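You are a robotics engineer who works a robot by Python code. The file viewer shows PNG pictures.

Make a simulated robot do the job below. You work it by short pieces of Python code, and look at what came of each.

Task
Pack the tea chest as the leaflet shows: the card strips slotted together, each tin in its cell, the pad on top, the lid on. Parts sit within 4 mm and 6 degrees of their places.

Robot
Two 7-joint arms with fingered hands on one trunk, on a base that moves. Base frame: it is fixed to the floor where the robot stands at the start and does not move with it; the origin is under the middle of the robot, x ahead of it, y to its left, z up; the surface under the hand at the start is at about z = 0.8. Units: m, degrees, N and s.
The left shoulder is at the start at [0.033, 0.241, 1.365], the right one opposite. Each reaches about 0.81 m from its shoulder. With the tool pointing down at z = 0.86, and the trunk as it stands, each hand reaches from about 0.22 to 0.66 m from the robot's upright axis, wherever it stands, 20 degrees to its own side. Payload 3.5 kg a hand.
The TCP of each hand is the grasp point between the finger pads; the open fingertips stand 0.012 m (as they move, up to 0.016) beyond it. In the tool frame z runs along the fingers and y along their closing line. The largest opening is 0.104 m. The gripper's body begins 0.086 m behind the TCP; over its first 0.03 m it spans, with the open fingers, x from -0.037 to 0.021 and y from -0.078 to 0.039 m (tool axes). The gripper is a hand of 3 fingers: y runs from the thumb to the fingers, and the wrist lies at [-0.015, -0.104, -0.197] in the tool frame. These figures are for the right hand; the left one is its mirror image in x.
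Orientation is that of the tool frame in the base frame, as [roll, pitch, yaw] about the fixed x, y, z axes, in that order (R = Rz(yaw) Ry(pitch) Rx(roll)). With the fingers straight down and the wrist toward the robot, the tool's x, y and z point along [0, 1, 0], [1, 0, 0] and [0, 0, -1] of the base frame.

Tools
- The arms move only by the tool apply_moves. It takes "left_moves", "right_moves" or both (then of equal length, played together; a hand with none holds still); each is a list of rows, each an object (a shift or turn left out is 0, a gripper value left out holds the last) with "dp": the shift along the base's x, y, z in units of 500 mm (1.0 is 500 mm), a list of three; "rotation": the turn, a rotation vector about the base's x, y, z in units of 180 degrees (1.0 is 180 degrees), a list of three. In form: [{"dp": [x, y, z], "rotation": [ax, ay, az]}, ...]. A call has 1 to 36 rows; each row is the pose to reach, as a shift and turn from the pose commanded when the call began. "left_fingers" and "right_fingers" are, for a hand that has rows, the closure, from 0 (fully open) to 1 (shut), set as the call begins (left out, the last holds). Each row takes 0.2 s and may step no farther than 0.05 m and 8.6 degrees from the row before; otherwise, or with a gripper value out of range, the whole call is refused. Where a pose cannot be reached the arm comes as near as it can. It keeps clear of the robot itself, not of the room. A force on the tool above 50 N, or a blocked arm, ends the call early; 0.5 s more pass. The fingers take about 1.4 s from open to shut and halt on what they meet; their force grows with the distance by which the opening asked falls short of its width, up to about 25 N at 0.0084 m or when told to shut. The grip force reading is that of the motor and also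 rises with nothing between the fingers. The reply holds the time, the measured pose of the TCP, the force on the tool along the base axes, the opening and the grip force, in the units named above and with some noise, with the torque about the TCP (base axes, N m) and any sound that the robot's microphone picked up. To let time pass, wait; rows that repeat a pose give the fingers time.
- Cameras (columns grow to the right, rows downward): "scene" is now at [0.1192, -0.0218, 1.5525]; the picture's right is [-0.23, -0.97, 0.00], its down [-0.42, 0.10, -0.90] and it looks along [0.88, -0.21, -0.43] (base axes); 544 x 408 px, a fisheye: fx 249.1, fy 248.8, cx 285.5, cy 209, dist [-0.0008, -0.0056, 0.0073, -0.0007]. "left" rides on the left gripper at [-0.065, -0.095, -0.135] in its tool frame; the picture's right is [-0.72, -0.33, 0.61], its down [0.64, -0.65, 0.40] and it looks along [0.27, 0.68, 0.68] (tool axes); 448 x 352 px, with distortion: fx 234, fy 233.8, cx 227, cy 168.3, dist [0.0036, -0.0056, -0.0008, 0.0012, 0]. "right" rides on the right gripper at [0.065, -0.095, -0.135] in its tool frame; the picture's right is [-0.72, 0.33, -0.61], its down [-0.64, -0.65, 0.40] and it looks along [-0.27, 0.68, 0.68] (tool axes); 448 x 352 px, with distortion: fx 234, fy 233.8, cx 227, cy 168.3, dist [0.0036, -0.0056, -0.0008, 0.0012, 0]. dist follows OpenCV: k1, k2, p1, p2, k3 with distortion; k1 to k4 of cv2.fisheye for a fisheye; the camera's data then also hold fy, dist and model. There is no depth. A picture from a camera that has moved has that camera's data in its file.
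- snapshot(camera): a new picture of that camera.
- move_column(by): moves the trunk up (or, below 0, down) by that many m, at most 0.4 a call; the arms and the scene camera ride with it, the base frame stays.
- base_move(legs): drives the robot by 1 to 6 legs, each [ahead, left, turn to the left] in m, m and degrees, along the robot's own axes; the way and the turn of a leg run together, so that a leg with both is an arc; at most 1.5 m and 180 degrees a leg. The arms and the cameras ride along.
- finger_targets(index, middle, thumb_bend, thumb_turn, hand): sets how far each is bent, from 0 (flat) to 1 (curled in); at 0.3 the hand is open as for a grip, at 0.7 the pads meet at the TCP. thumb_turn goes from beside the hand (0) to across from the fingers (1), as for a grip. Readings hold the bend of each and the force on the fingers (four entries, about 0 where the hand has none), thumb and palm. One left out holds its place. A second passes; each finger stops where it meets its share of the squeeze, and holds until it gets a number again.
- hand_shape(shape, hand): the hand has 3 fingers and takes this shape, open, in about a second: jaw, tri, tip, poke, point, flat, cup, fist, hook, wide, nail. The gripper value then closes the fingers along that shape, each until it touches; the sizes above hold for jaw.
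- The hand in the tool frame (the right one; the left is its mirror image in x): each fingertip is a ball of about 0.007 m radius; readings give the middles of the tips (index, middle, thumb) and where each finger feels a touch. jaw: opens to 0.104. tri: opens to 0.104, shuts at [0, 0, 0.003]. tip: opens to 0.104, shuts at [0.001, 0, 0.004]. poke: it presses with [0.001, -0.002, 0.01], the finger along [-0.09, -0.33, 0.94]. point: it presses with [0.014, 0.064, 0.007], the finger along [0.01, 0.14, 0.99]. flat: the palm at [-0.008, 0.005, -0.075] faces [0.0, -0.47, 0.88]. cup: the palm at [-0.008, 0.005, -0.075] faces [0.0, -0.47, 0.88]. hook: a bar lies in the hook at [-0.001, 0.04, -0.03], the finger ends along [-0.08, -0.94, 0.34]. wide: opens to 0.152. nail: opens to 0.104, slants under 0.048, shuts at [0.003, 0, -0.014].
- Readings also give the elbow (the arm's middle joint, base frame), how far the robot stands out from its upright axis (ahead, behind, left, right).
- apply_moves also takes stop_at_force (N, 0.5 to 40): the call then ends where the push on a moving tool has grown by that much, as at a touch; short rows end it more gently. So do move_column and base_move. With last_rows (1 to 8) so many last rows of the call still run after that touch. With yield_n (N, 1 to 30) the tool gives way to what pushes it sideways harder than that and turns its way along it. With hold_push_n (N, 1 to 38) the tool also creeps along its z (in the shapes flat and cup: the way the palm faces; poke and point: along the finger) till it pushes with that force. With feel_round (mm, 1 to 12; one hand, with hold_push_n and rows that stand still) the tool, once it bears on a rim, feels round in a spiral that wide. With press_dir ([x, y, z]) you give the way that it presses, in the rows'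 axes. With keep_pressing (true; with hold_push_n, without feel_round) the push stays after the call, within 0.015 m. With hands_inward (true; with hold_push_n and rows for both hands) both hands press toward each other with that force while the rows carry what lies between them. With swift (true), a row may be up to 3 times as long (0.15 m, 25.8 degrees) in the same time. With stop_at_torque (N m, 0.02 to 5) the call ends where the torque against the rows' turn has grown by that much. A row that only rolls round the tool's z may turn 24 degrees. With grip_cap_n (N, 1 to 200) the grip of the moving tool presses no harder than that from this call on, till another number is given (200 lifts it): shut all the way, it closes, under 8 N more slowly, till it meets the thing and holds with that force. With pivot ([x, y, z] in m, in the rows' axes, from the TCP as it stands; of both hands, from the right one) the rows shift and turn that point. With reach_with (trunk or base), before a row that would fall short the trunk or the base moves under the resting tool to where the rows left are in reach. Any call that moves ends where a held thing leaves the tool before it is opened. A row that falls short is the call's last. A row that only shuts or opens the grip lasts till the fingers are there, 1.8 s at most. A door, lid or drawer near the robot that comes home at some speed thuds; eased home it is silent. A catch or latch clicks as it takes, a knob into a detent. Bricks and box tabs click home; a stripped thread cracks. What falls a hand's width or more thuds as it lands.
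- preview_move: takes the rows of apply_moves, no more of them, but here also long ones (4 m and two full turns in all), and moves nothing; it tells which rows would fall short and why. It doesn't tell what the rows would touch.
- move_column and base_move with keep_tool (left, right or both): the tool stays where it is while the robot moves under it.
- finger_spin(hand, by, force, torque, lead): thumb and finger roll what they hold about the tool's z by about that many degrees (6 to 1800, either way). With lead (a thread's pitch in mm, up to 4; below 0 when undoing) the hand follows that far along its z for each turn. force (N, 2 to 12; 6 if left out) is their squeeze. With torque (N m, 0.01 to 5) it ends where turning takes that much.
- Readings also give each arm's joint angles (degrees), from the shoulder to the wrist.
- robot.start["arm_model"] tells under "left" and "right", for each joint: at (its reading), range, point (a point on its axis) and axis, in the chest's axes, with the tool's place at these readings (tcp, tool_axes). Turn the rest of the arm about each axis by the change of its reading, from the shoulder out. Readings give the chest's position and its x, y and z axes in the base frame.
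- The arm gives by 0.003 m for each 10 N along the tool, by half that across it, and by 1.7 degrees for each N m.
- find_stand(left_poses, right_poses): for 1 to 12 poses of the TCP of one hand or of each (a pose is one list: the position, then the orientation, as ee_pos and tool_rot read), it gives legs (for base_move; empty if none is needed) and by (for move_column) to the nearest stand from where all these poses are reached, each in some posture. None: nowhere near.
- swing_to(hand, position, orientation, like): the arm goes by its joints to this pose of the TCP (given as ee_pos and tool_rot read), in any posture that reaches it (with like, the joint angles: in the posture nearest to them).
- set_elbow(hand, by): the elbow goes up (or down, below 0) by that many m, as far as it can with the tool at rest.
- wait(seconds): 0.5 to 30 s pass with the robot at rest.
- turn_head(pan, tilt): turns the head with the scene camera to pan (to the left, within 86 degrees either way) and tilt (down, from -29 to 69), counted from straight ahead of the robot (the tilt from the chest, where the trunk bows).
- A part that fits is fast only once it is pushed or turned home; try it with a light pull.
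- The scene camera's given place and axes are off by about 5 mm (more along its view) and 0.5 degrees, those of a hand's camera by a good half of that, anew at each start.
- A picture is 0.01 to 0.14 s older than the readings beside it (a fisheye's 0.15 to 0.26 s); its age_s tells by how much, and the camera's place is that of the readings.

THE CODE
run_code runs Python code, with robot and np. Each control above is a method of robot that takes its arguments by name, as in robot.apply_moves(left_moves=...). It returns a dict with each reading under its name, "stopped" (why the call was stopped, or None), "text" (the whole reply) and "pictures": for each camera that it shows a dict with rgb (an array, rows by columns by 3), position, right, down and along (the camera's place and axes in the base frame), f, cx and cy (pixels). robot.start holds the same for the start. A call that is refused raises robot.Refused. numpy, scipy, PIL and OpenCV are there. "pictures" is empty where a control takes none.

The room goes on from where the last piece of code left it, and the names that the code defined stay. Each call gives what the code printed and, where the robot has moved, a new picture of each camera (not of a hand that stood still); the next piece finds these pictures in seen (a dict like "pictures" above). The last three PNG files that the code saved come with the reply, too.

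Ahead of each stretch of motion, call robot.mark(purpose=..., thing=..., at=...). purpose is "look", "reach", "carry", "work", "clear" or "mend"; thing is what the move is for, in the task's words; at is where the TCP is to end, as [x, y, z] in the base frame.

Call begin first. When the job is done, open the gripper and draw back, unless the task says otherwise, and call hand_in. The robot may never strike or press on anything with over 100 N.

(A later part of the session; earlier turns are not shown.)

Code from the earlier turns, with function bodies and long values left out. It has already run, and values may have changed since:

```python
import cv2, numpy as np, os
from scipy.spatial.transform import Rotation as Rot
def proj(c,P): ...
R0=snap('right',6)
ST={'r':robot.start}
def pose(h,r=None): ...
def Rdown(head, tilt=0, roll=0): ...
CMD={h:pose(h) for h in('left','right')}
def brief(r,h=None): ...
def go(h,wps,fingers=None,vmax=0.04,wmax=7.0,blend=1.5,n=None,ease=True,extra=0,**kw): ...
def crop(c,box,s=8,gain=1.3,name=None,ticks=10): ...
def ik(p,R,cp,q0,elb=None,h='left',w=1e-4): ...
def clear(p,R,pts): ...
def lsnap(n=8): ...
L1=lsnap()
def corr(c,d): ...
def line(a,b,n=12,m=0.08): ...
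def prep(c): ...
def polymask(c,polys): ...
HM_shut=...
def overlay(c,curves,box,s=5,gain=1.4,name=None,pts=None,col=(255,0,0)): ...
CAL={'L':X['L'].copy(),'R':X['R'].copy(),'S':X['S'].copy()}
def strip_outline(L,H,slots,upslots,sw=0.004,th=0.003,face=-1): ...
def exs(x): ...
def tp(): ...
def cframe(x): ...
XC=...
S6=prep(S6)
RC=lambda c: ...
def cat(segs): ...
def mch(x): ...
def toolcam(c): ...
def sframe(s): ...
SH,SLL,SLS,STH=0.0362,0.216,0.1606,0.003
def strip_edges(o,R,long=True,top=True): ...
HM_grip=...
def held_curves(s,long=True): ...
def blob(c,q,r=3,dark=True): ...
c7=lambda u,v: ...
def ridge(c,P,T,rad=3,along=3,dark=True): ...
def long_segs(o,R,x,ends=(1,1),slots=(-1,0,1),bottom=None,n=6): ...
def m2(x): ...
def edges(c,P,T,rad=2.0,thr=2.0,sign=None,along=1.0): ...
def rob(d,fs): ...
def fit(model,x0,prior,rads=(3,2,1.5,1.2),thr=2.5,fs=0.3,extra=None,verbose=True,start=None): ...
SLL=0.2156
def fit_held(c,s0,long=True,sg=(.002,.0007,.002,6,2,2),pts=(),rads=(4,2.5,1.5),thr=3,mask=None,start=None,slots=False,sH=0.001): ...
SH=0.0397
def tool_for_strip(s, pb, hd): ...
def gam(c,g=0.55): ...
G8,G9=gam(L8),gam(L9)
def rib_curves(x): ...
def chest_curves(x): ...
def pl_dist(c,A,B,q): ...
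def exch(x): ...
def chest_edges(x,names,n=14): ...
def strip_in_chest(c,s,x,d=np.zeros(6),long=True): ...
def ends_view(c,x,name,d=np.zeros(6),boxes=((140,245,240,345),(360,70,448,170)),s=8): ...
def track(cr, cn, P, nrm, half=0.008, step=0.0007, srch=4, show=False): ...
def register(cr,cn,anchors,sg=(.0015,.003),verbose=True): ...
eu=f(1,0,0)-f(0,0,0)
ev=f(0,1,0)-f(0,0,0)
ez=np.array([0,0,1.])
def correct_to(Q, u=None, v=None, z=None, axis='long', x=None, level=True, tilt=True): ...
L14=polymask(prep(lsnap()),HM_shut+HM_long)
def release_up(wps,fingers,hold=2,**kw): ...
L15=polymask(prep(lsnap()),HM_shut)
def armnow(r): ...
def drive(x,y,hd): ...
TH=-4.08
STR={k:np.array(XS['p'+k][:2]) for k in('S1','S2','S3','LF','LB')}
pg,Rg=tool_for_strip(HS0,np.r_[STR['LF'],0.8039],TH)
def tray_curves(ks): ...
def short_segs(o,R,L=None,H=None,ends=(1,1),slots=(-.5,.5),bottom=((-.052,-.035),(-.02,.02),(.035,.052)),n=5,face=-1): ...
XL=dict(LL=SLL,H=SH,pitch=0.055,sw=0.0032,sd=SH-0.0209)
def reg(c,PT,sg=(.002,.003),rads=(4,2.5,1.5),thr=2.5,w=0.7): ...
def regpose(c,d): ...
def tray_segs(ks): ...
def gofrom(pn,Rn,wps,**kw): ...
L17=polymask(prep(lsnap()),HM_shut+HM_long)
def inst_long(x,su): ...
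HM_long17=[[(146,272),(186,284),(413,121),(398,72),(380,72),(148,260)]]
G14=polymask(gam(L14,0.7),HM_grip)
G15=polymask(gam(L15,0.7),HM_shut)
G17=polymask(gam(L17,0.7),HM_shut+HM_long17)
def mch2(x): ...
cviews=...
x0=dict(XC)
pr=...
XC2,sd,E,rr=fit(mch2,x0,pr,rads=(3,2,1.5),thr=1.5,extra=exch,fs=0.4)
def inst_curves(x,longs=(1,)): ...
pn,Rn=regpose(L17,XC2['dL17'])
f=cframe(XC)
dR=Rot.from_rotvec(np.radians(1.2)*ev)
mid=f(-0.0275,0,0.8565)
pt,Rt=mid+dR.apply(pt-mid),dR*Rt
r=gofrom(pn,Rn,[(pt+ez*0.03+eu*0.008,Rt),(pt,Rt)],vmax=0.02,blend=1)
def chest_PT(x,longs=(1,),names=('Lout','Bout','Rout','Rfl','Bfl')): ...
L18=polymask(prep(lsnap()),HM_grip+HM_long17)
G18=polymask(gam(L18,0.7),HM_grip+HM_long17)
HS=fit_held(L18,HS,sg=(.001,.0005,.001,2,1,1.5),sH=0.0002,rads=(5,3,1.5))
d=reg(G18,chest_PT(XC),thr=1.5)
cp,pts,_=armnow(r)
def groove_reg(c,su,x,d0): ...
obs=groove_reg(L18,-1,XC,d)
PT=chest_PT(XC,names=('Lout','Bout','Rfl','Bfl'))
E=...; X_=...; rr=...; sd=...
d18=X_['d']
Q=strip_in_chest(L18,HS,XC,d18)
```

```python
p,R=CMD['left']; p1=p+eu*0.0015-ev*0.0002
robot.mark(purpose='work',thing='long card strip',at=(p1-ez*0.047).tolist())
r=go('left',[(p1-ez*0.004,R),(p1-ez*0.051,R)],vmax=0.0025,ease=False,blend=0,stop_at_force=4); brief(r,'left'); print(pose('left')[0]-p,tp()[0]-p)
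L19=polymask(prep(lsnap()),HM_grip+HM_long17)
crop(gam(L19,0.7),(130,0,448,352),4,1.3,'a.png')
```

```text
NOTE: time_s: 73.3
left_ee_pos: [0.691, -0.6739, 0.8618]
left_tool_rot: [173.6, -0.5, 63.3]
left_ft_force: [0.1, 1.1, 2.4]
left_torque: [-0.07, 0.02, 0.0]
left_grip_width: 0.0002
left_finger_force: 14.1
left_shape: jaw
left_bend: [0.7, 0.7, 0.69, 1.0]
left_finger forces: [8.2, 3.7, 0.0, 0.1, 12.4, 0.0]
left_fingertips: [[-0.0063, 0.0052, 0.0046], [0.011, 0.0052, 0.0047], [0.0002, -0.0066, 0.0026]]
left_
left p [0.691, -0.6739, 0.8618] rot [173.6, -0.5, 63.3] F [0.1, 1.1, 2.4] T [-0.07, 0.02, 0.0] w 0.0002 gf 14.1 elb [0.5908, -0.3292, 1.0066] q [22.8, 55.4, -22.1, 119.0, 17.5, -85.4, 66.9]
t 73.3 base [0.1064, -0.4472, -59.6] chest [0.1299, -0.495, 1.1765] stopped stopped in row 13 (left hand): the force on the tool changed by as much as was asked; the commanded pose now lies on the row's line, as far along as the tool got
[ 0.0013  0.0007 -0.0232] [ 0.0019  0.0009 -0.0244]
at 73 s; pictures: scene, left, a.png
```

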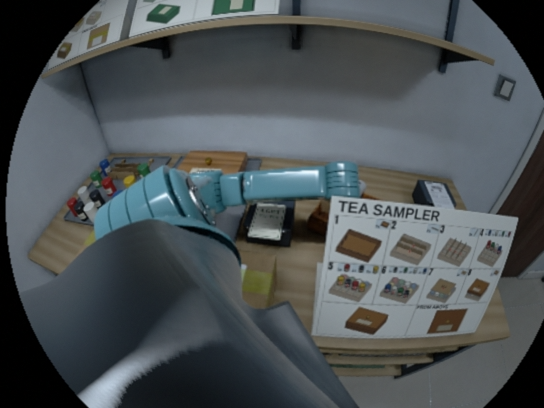

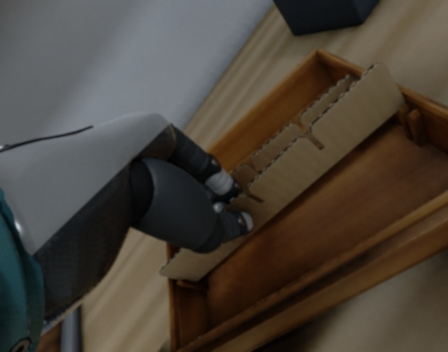

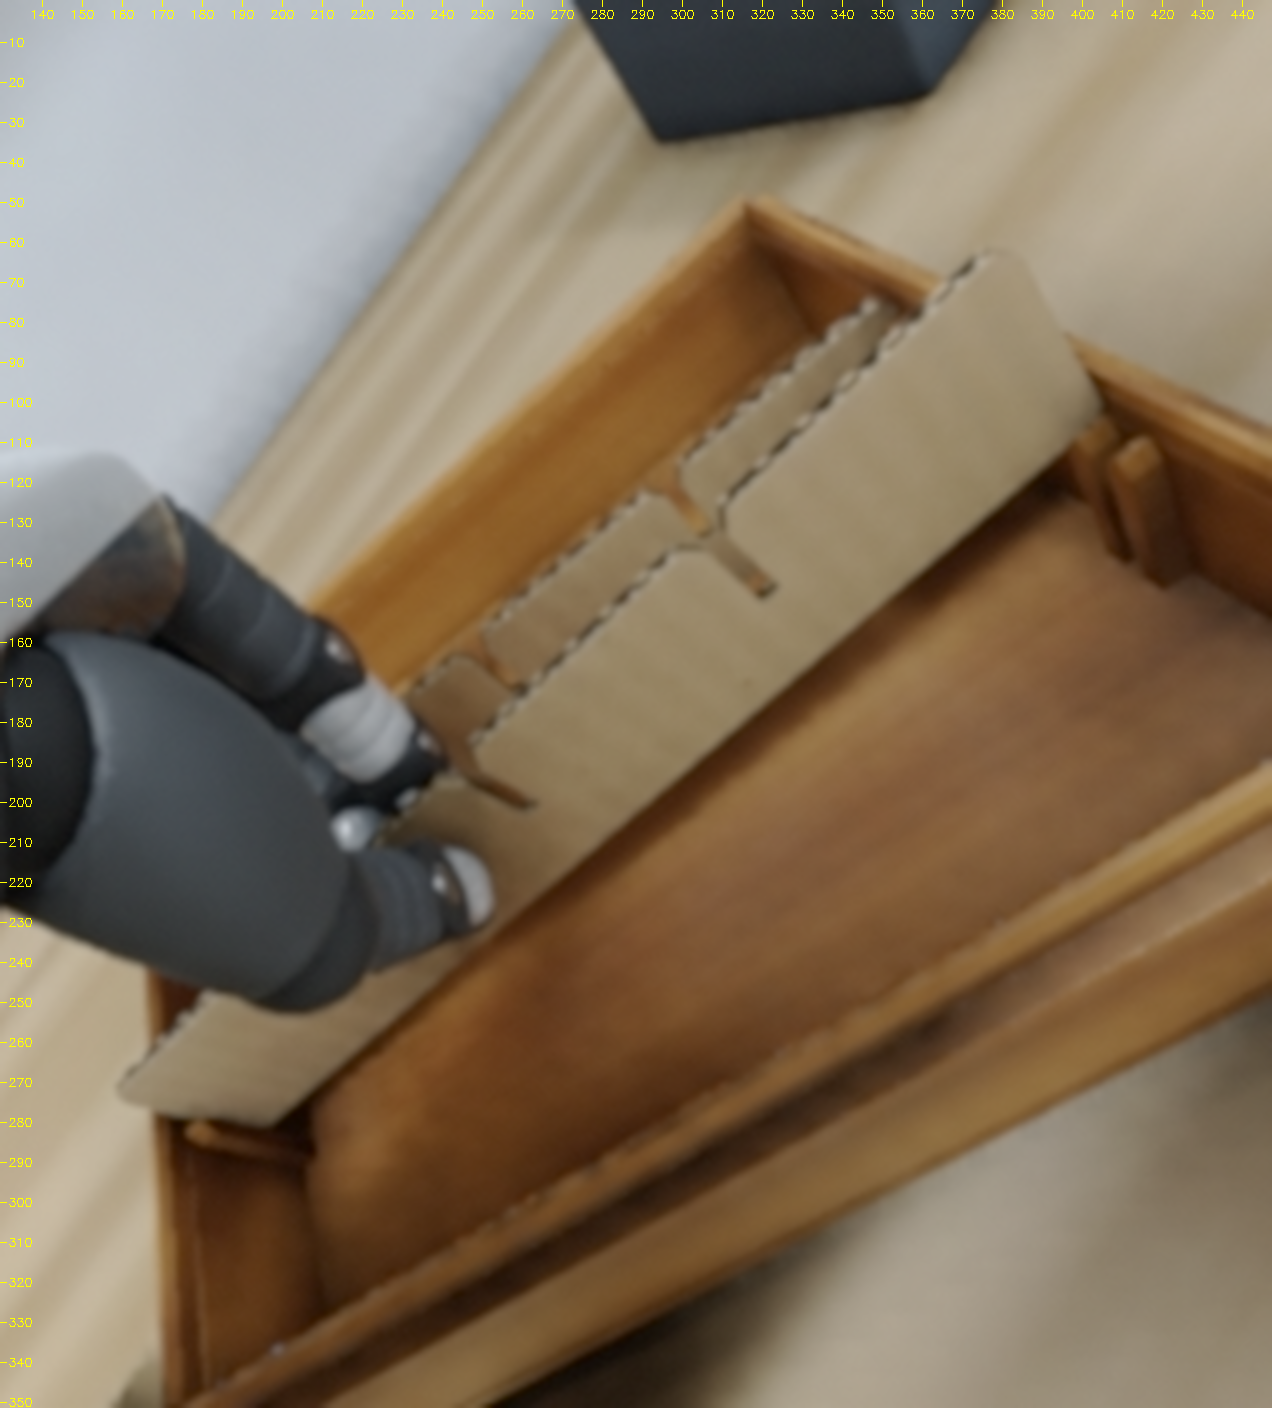

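```python
HS19=fit_held(L19,HS,sg=(.002,.001,.002,3,8,4),sH=0.0002,rads=(8,5,3,1.5),start=HS+[0.001,0,0,0,-5,-1.5],thr=2.5)
overlay(toolcam(L19),held_curves(HS19),(130,40,448,320),4,1.6,'b.png',pts=fit_held.E)
def heldmask(s,long=True,pad=3):
    o,R=sframe(s); L=SLL if long else SLS
    q=proj(toolcam(L19),o+R.apply([[n,a,b] for n in(-.003,.003) for a in(-L/2-.002,L/2+.002) for b in(0.002,-SH-.002)]))
    return [cv2.convexHull(q.astype(np.float32)).reshape(-1,2).round().astype(int).tolist()]
G19=polymask(gam(L19,0.7),HM_grip+heldmask(HS19))
d19=reg(G19,chest_PT(XC,names=('Lout','Bout','Rfl','Bfl')),sg=(.0015,.002),thr=1.5); print(d19); print(strip_in_chest(L19,HS19,XC,d19))
ends_view(L19,XC,'a.png',d19,boxes=((140,245,240,345),(360,55,448,155)))
```

```text
held [-0.0182  0.0012 -0.014   8.6111 -6.4231  0.5344] sd [0.0006 0.0004 0.0004 0.4355 0.4028 0.2727] dsd 0.0 dH 0.0002 
res [ 0.   0.   0.1  0.1  0.1  0.  -0.1 -0.  -0.  -0.  -0.  -0.1  0.   0.   0.1  0.1  0.  -0.1  0.1  0.1 -0.  -0.1 -0.3 -0.   0.   0.   0.1  0.1  0.1
  0.1  0.1  0.2  0.3  0.3  0.2  0.   0.  -0.3 -0.3 -0.2  0.1 -0.2 -0.5 -0.7 -0.7  0.4  0.9  1.2  1.4] top [ 0.7 -2.1  0.4  0.1  0.1 -0.5 -0.2 -0.2 -0.8 -0.8 -2.1 -2.1 -0.2  0.1]
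n 39 med|r| 0.748 cost 38.6
[-0.0012 -0.0014  0.0012  0.0004 -0.0004 -0.0042]
[[-0.0268  0.1062  0.8247]
 [-0.0219 -0.1083  0.8467]
 [-0.0255  0.1102  0.8641]
 [-0.0205 -0.1042  0.8862]]
at 73 s; pictures: b.png, a.png, raw_a.png
```

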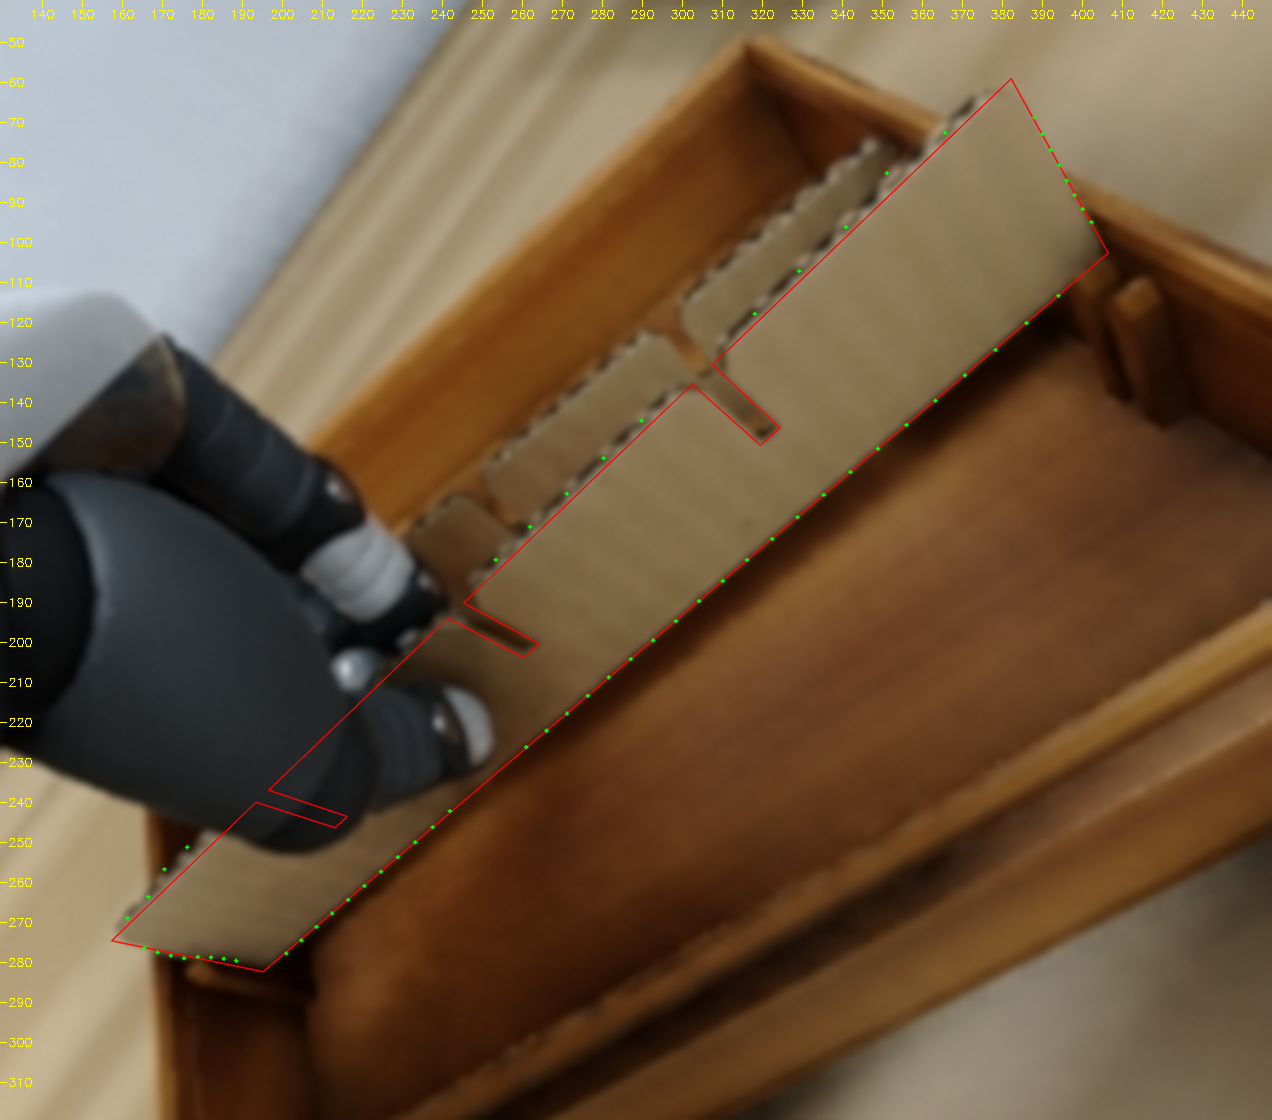

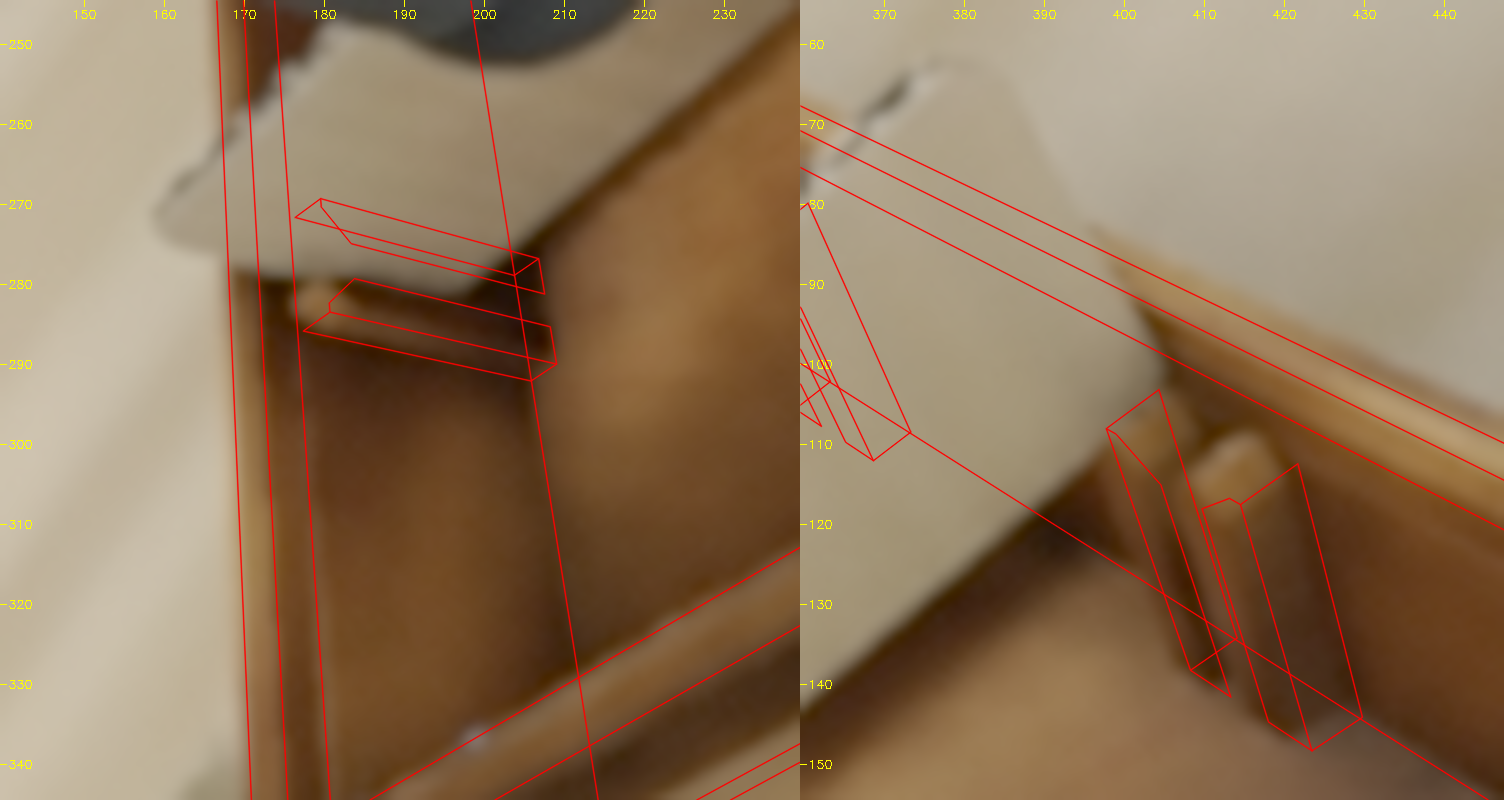

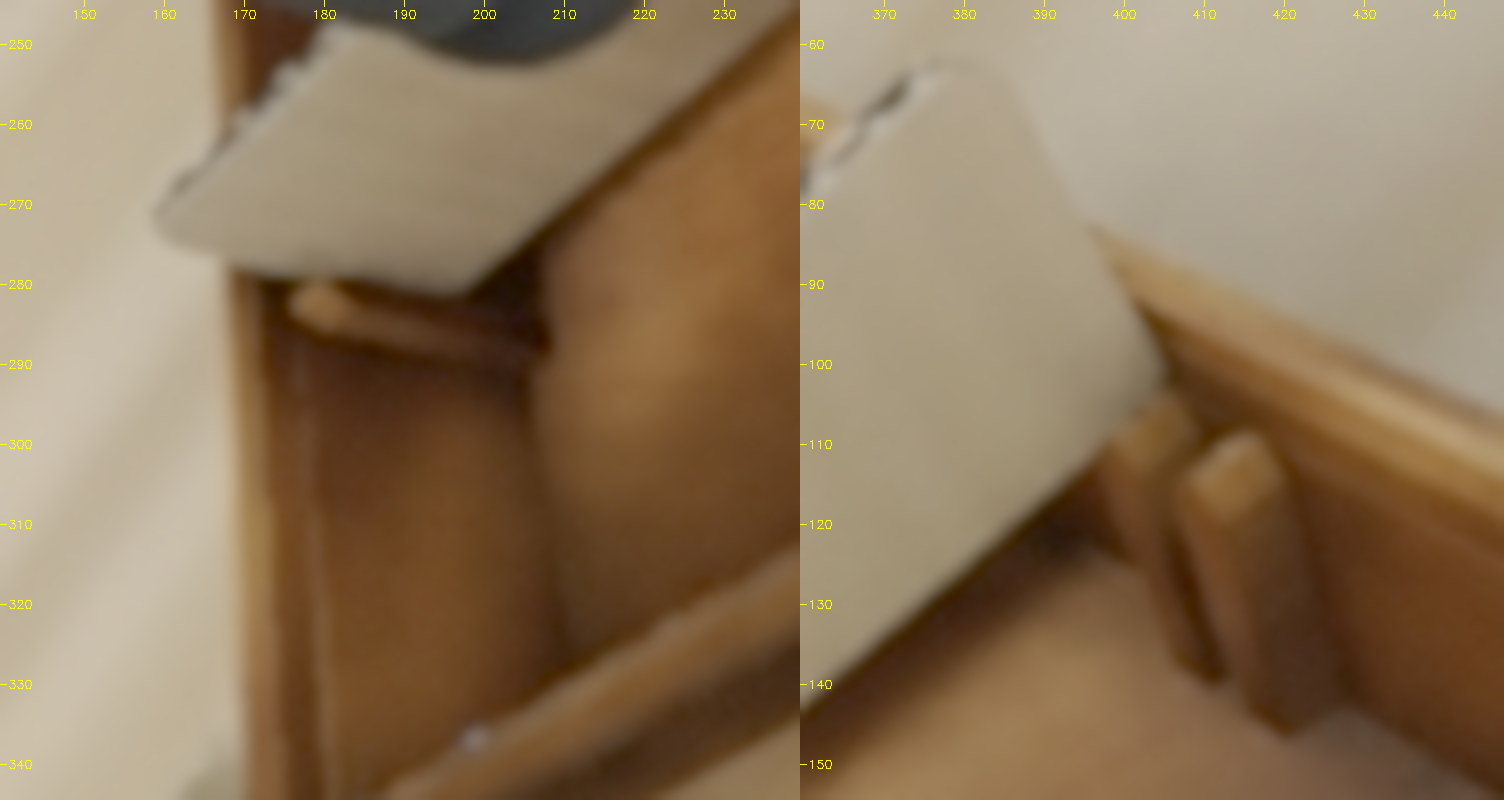

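```python
p,R=CMD['left']; f=cframe(XC); piv=f(-0.0275,0.105,0.835); dR=Rot.from_rotvec(np.radians(-1.1)*ez)
p1=piv+dR.apply(p-piv)+ez*0.0045
robot.mark(purpose='mend',thing='long card strip',at=p1.tolist())
r=go('left',[(p+ez*0.0045,R),(p1,dR*R)],n=4,ease=False,blend=0); brief(r,'left')
L20=polymask(prep(lsnap()),HM_grip)
HS20=fit_held(L20,HS19,sg=(.002,.001,.002,3,3,3),sH=0.0002,rads=(6,4,2,1.5),thr=2.5,mask=[[(174,270),(200,270),(200,290),(174,290)]])
G20=polymask(gam(L20,0.7),HM_grip+heldmask(HS20))
def reg_chest(G,x,longs=(1,),names=('Lout','Bout','Rfl','Bfl'),obs=(),sg=(.004,.004,1.5),sd_=(.0008,.0012),rads=(4,3,1.5),thr=1.5,more=None):
    def m(y):
        PT=[chest_PT(y,longs,names)]+(more(y) if more else [])
        return [(corr(G,CAL['L']+y['d']),*cat(PT),0.5)]
    x0=dict(x); x0['d']=np.zeros(6)
    y,sd,E,rr=fit(m,x0,dict(c=sg,d=[sd_[0]]*3+[sd_[1]]*3),rads=rads,thr=thr,fs=0.4)
    reg_chest.E=E[0][0][E[0][2]]; print('chest',y['c'],'moved',y['c']-x['c'],'d',y['d']); return y
Y=reg_chest(G20,XC); print(strip_in_chest(L20,HS20,Y,Y['d']))
ends_view(L20,Y,'a.png',Y['d'],boxes=((140,245,240,345),(360,55,448,155)))
```

```text
left p [0.6884, -0.6729, 0.8663] rot [173.5, -0.6, 62.2] F [0.4, -0.3, 0.3] T [0.02, 0.03, 0.0] w 0.0 gf 13.8 elb [0.5941, -0.3264, 1.0092] q [22.3, 56.2, -21.6, 120.1, 18.3, -85.2, 66.6]
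t 74.4 base [0.1064, -0.4472, -59.6] chest [0.13, -0.4953, 1.1765] stopped None
held [-0.0199  0.001  -0.0127  8.9201 -1.9303  1.1654] sd [0.0006 0.0003 0.0003 0.394  0.4254 0.2905] dsd 0.0 dH 0.0 
res [-0.1  0.   0.   0.1  0.1  0.  -0.1 -0.  -0.  -0.  -0.   0.   0.   0.   0.1  0.   0.   0.  -0.   0.  -0.2 -0.1 -0.2 -0.1  0.  -0.  -0.   0.   0.1
  0.3  0.3  0.1  0.1  0.8 -0.  -0.2  0.  -0.1 -0.2 -0.1  0.   0.1  0.2 -0.1] top [ 0.9 -2.1 -2.1  0.5  0.2  0.2  0.2  0.2 -0.2 -0.5 -2.   0.1  0.1  0.1]
n 38 med|r| 0.311 cost 10.2
chest [  0.7     -0.7019 -29.0438] moved [-0.0037  0.0024 -0.3019] d [ 0.0006  0.0003  0.0007  0.     -0.0001  0.0001]
[[-0.0244  0.108   0.8357]
 [-0.0247 -0.1076  0.8406]
 [-0.0228  0.1089  0.8753]
 [-0.0231 -0.1067  0.8803]]
at 74 s; pictures: scene, left, a.png, raw_a.png
```

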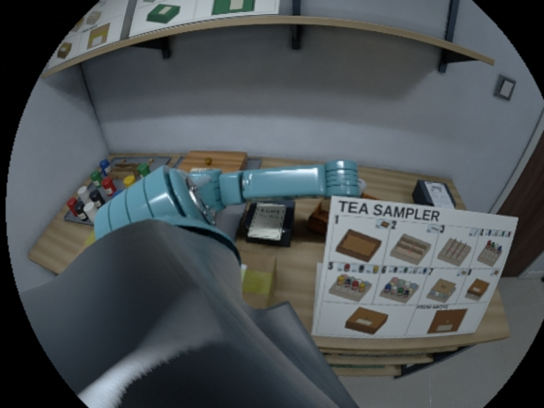

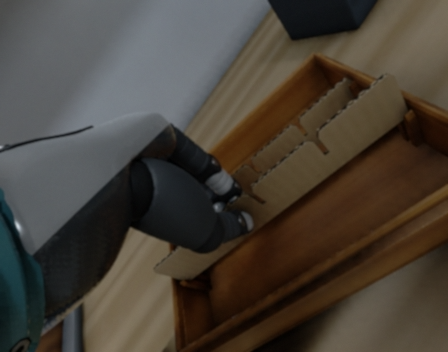

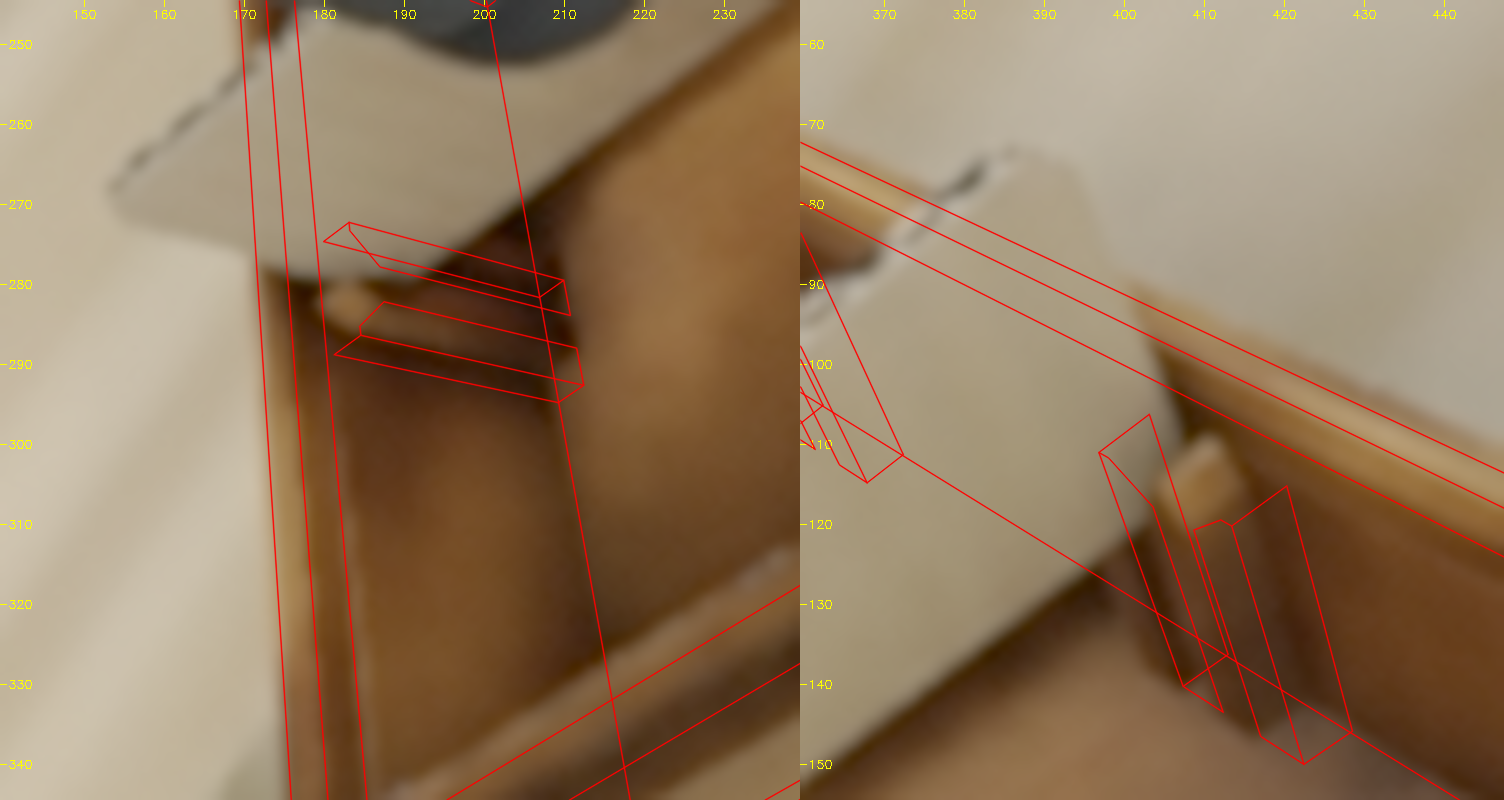

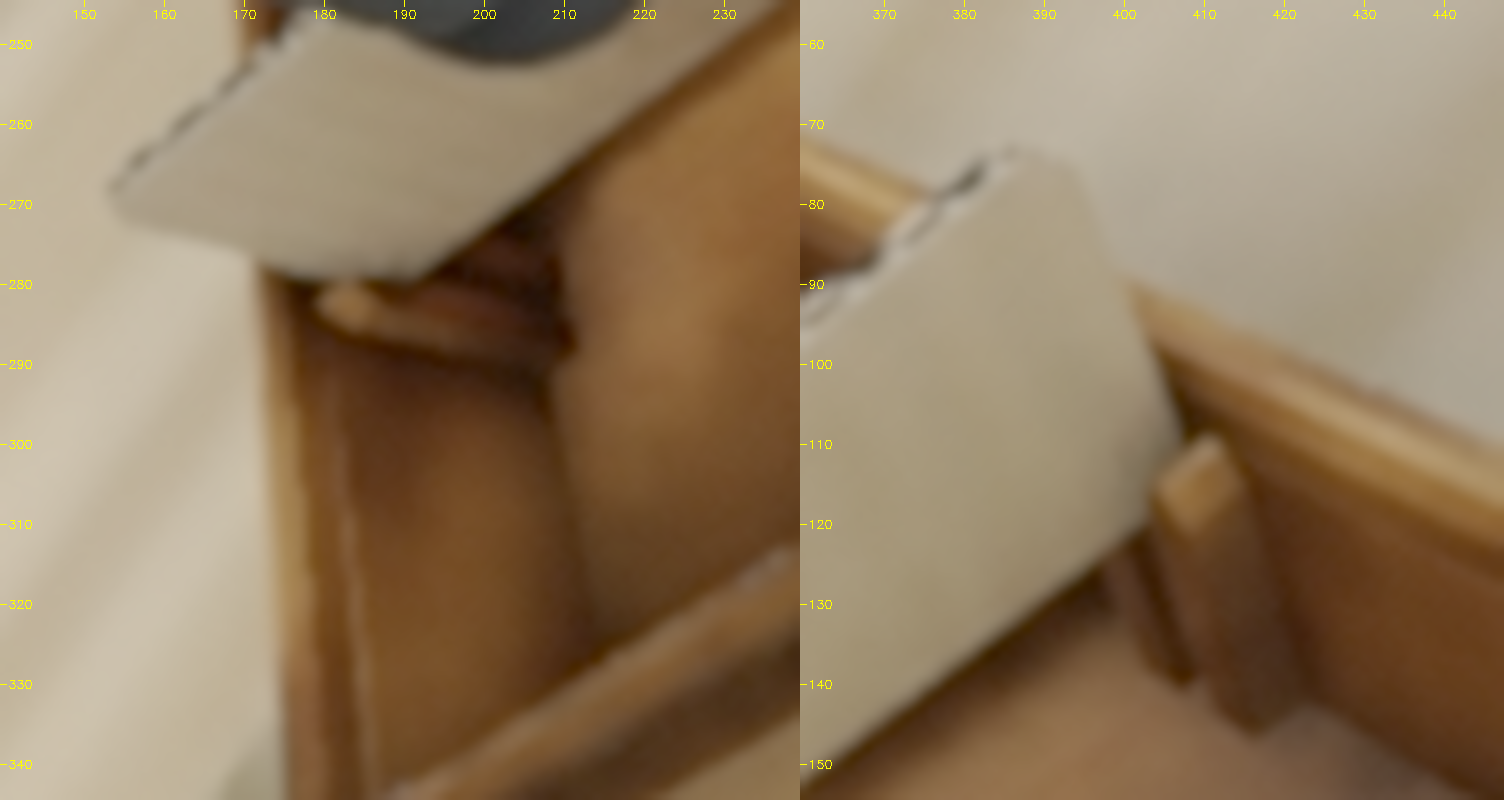

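```python
p,R=CMD['left']; dR=Rot.from_rotvec(np.radians(0.8)*eu)
robot.mark(purpose='work',thing='long card strip',at=(p-ez*0.029).tolist())
r=go('left',[(p-ez*0.008,dR*R),(p-ez*0.034,dR*R)],vmax=0.003,ease=False,blend=0,stop_at_force=5); brief(r,'left'); print(pose('left')[0]-p,tp()[0]-p)
L21=polymask(prep(lsnap()),HM_grip+HM_long17)
crop(gam(L21,0.7),(130,0,448,352),4,1.3,'a.png')
```

```text
NOTE: time_s: 77.5
left_ee_pos: [0.69, -0.6739, 0.8377]
left_tool_rot: [173.7, -1.1, 62.2]
left_ft_force: [-0.7, 1.2, -0.3]
left_torque: [0.04, 0.0, 0.06]
left_grip_width: 0.0003
left_finger_force: 13.6
left_shape: jaw
left_bend: [0.7, 0.7, 0.69, 1.0]
left_finger forces: [7.4, 4.6, 0.0, 0.0, 12.4, 0.0]
left_fingertips: [[-0.0063, 0.0052, 0.0046], [0.011, 0.0052, 0.0047], [0.0002, -0.0066, 0.0026]]
left_
left p [0.69, -0.6739, 0.8377] rot [173.7, -1.1, 62.2] F [-0.7, 1.2, -0.3] T [0.04, 0.0, 0.06] w 0.0003 gf 13.6 elb [0.5866, -0.3237, 0.9987] q [20.4, 54.4, -23.2, 117.1, 15.0, -81.9, 67.0]
t 77.5 base [0.1064, -0.4472, -59.6] chest [0.1299, -0.4952, 1.1765] stopped stopped in row 12 (left hand): the force on the tool changed by as much as was asked; the commanded pose now lies on the row's line, as far along as the tool got
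[ 0.0004 -0.0008 -0.0286] [-0.0001  0.0003 -0.0286]
at 77 s; pictures: scene, left, a.png
```

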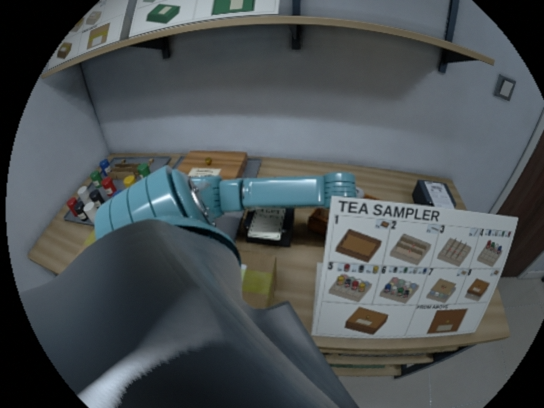

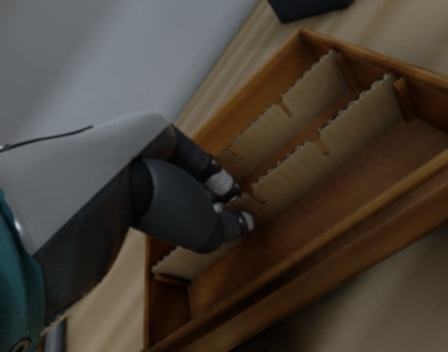

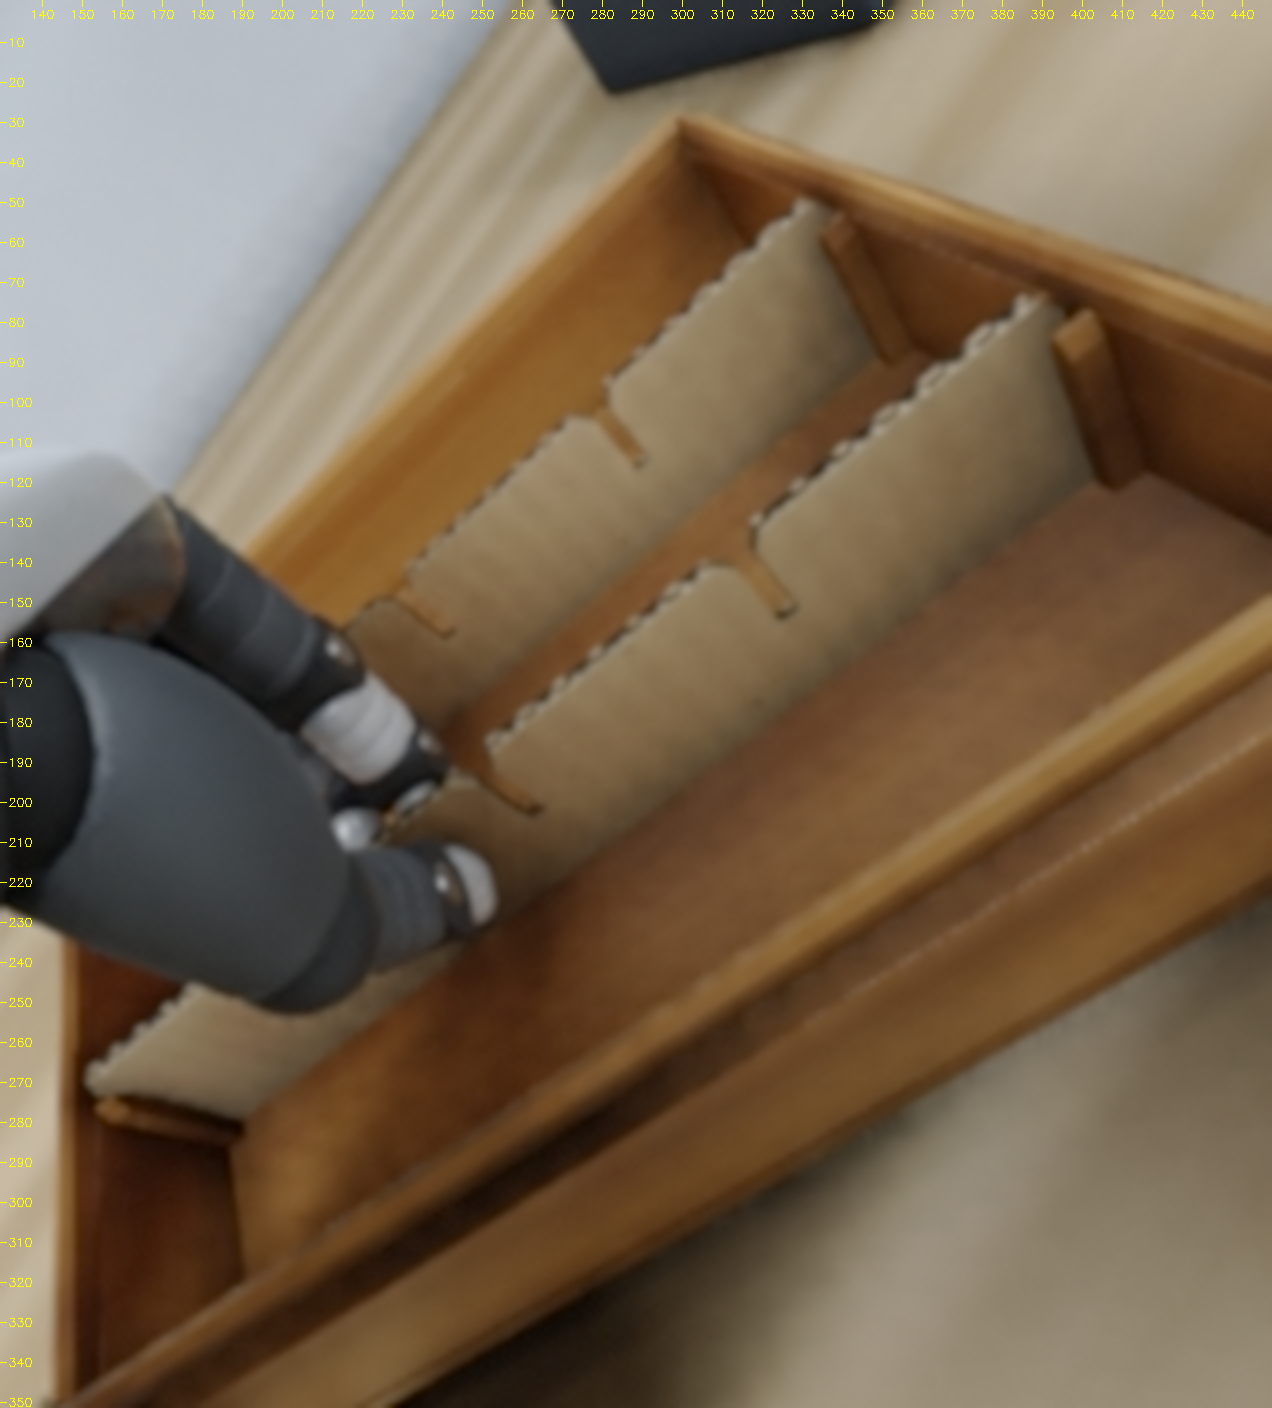

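```python
p,R=CMD['left']
wps=[(p+ez*0.032,R),(np.array([0.725,-0.665,0.945]),Rdown(-27,3))]
robot.mark(purpose='clear',thing='long card strip',at=wps[-1][0].tolist())
r=release_up(wps,0.86,vmax=0.03,blend=0.7); brief(r,'left')
L22=polymask(prep(lsnap()),HM_shut); G22=polymask(gam(L22,0.7),HM_shut); G21=polymask(gam(L21,0.7),HM_grip)
XC['lf']=np.zeros(2)
Y=reg_chest(G22,XC,longs=(1,-1),names=('Lout','Bout','Bfl'),sd_=(.001,.0015))
overlay(corr(G22,CAL['L']+Y['d']),chest_curves(Y)+inst_curves(Y,(1,-1)),(180,60,448,352),4,1.3,'a.png',pts=reg_chest.E)
Y1=reg_chest(G21,XC,longs=(1,-1),names=('Lout','Bout','Rout','Rfl'),sd_=(.001,.0015))
overlay(corr(G21,CAL['L']+Y1['d']),chest_curves(Y1)+inst_curves(Y1,(1,-1)),(130,0,448,352),4,1.3,'b.png',pts=reg_chest.E)
```

```text
left p [0.724, -0.6645, 0.9427] rot [176.9, 0.0, 63.0] F [-0.8, 0.3, -0.4] T [-0.04, 0.04, 0.01] w 0.0154 gf 0.0 elb [0.6132, -0.3352, 1.0397] q [31.6, 60.2, -13.9, 117.2, 33.7, -92.2, 57.8]
t 80.2 base [0.1064, -0.4472, -59.6] chest [0.13, -0.4953, 1.1765] stopped None
n 119 med|r| 0.239 cost 27.1
chest [  0.7023  -0.7036 -29.1014] moved [-0.0013  0.0007 -0.3595] d [ 0.0005  0.0003  0.0006 -0.0012  0.0004  0.0009]
n 88 med|r| 0.261 cost 22.6
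chest [  0.702   -0.7036 -28.6215] moved [-0.0016  0.0007  0.1204] d [ 0.0006  0.0004  0.0007 -0.0003 -0.0001  0.0004]
at 80 s; pictures: scene, left, a.png, b.png
```

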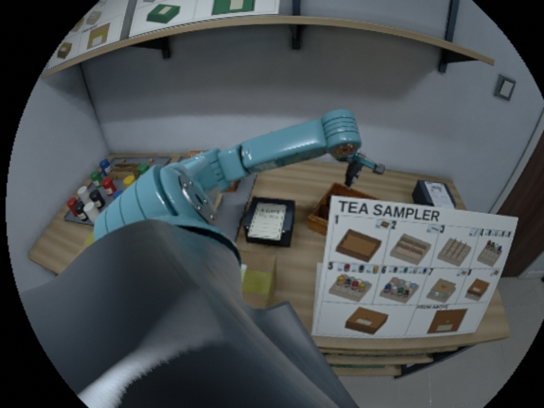

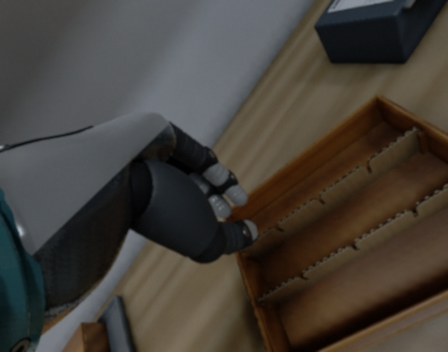

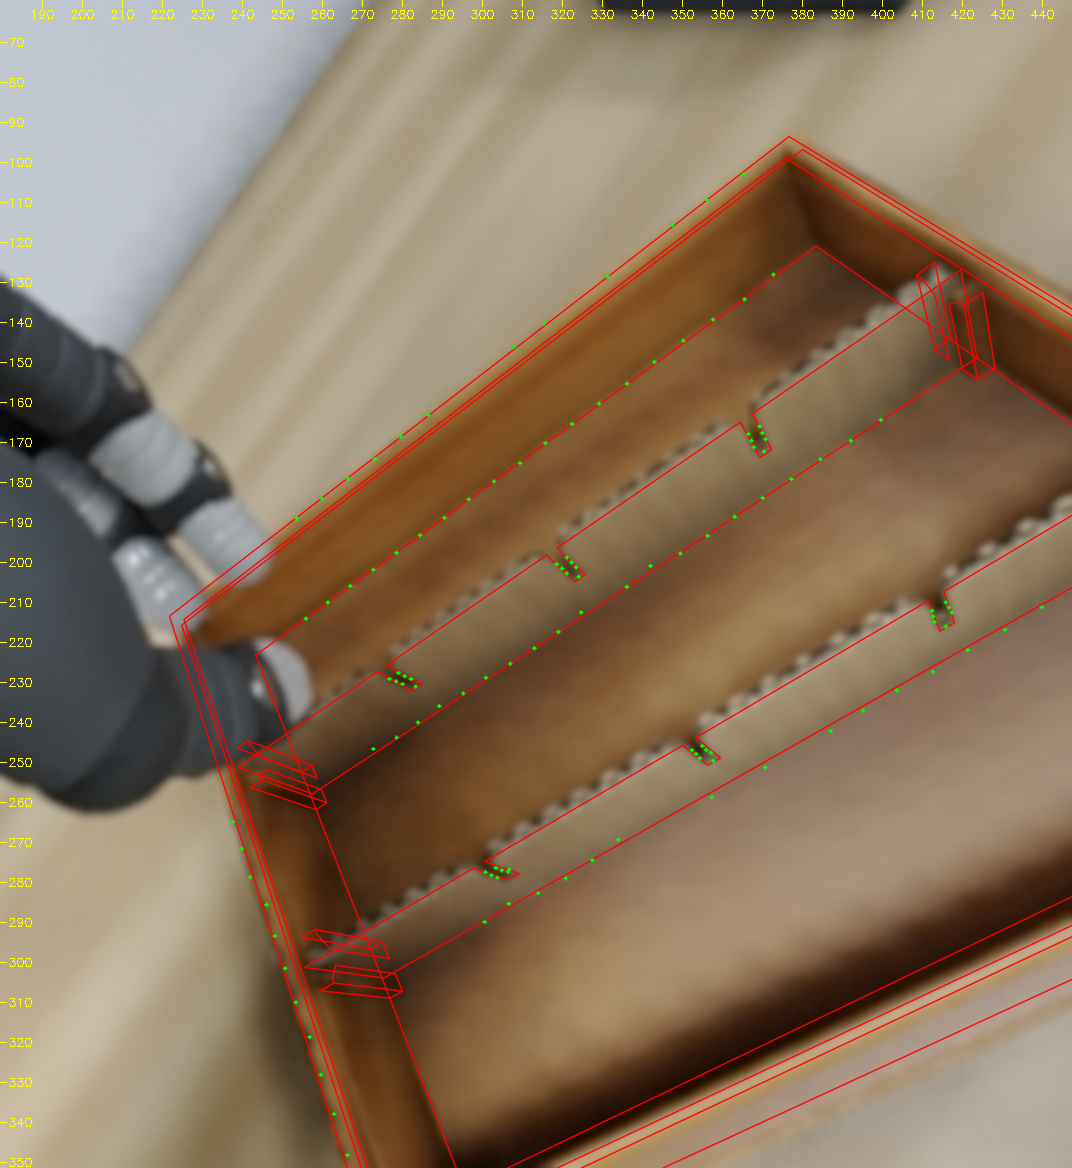

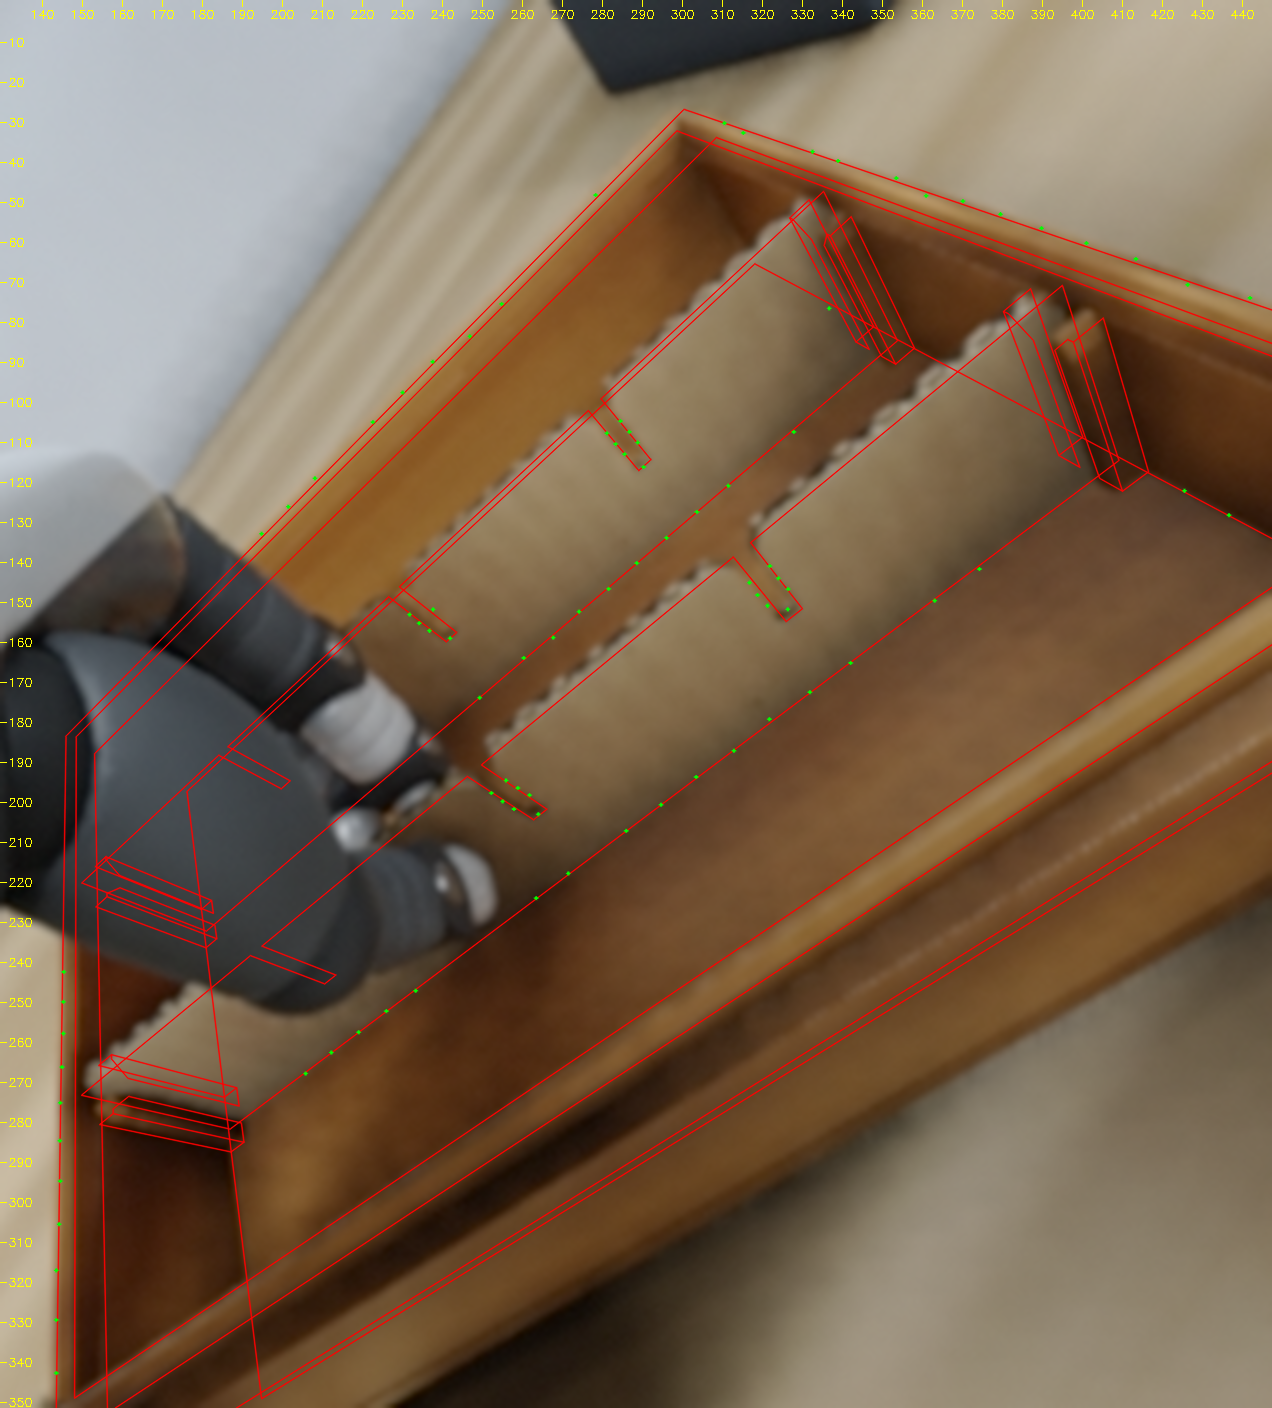

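```python
XC['c']=np.array([0.7025,-0.7038,-28.9])
HSS=np.array([0.002,0.0,-0.0118,7.5,0,1.7])
def approach_short(k,via):
    global pg,Rg
    pg,Rg=tool_for_strip(HSS,np.r_[STR[k],0.8039],TH)
    robot.mark(purpose='reach',thing='short card strip',at=(pg+ez*0.033).tolist())
    r=drive(0.135,0.0,-60)
    r=go('left',via+[(pg+[-0.005,-0.005,0.08],Rg),(pg+ez*0.033,Rg)],fingers=0.885,blend=2); brief(r,'left')
    c=polymask(prep(lsnap()),HM_shut); return c
L23=approach_short('S1',[(np.array([0.84,0.02,0.95]),Rdown(-10,5))])
d=reg(L23,tray_segs(['S1','S2','S3'])); pr_,Rr_=regpose(L23,d); print(d,pr_-pg-ez*0.033,np.degrees((Rr_*Rg.inv()).as_rotvec()))
overlay(corr(L23,CAL['L']+d),tray_curves(['S1','S2','S3']),(150,60,448,352),4,1.6,'a.png',pts=reg.E)
```

```text
left p [0.9001, 0.18, 0.8664] rot [172.4, 0.1, 87.7] F [0.0, 0.2, -0.5] T [-0.02, 0.02, -0.03] w 0.013 gf 0.1 elb [0.5031, 0.2634, 0.9878] q [-26.5, 39.1, 64.9, 95.1, 38.4, -63.0, 16.9]
t 86.8 base [0.1358, 0.0051, -60.1] chest [0.1615, -0.0452, 1.1778] stopped None
n 60 med|r| 0.141 cost 10.2
[ 0.0005  0.0003 -0.0006  0.0006  0.001  -0.0005] [0.0001 0.0003 0.0029] [-0.1806 -0.2527  0.0453]
at 87 s; pictures: scene, right, left, a.png
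```

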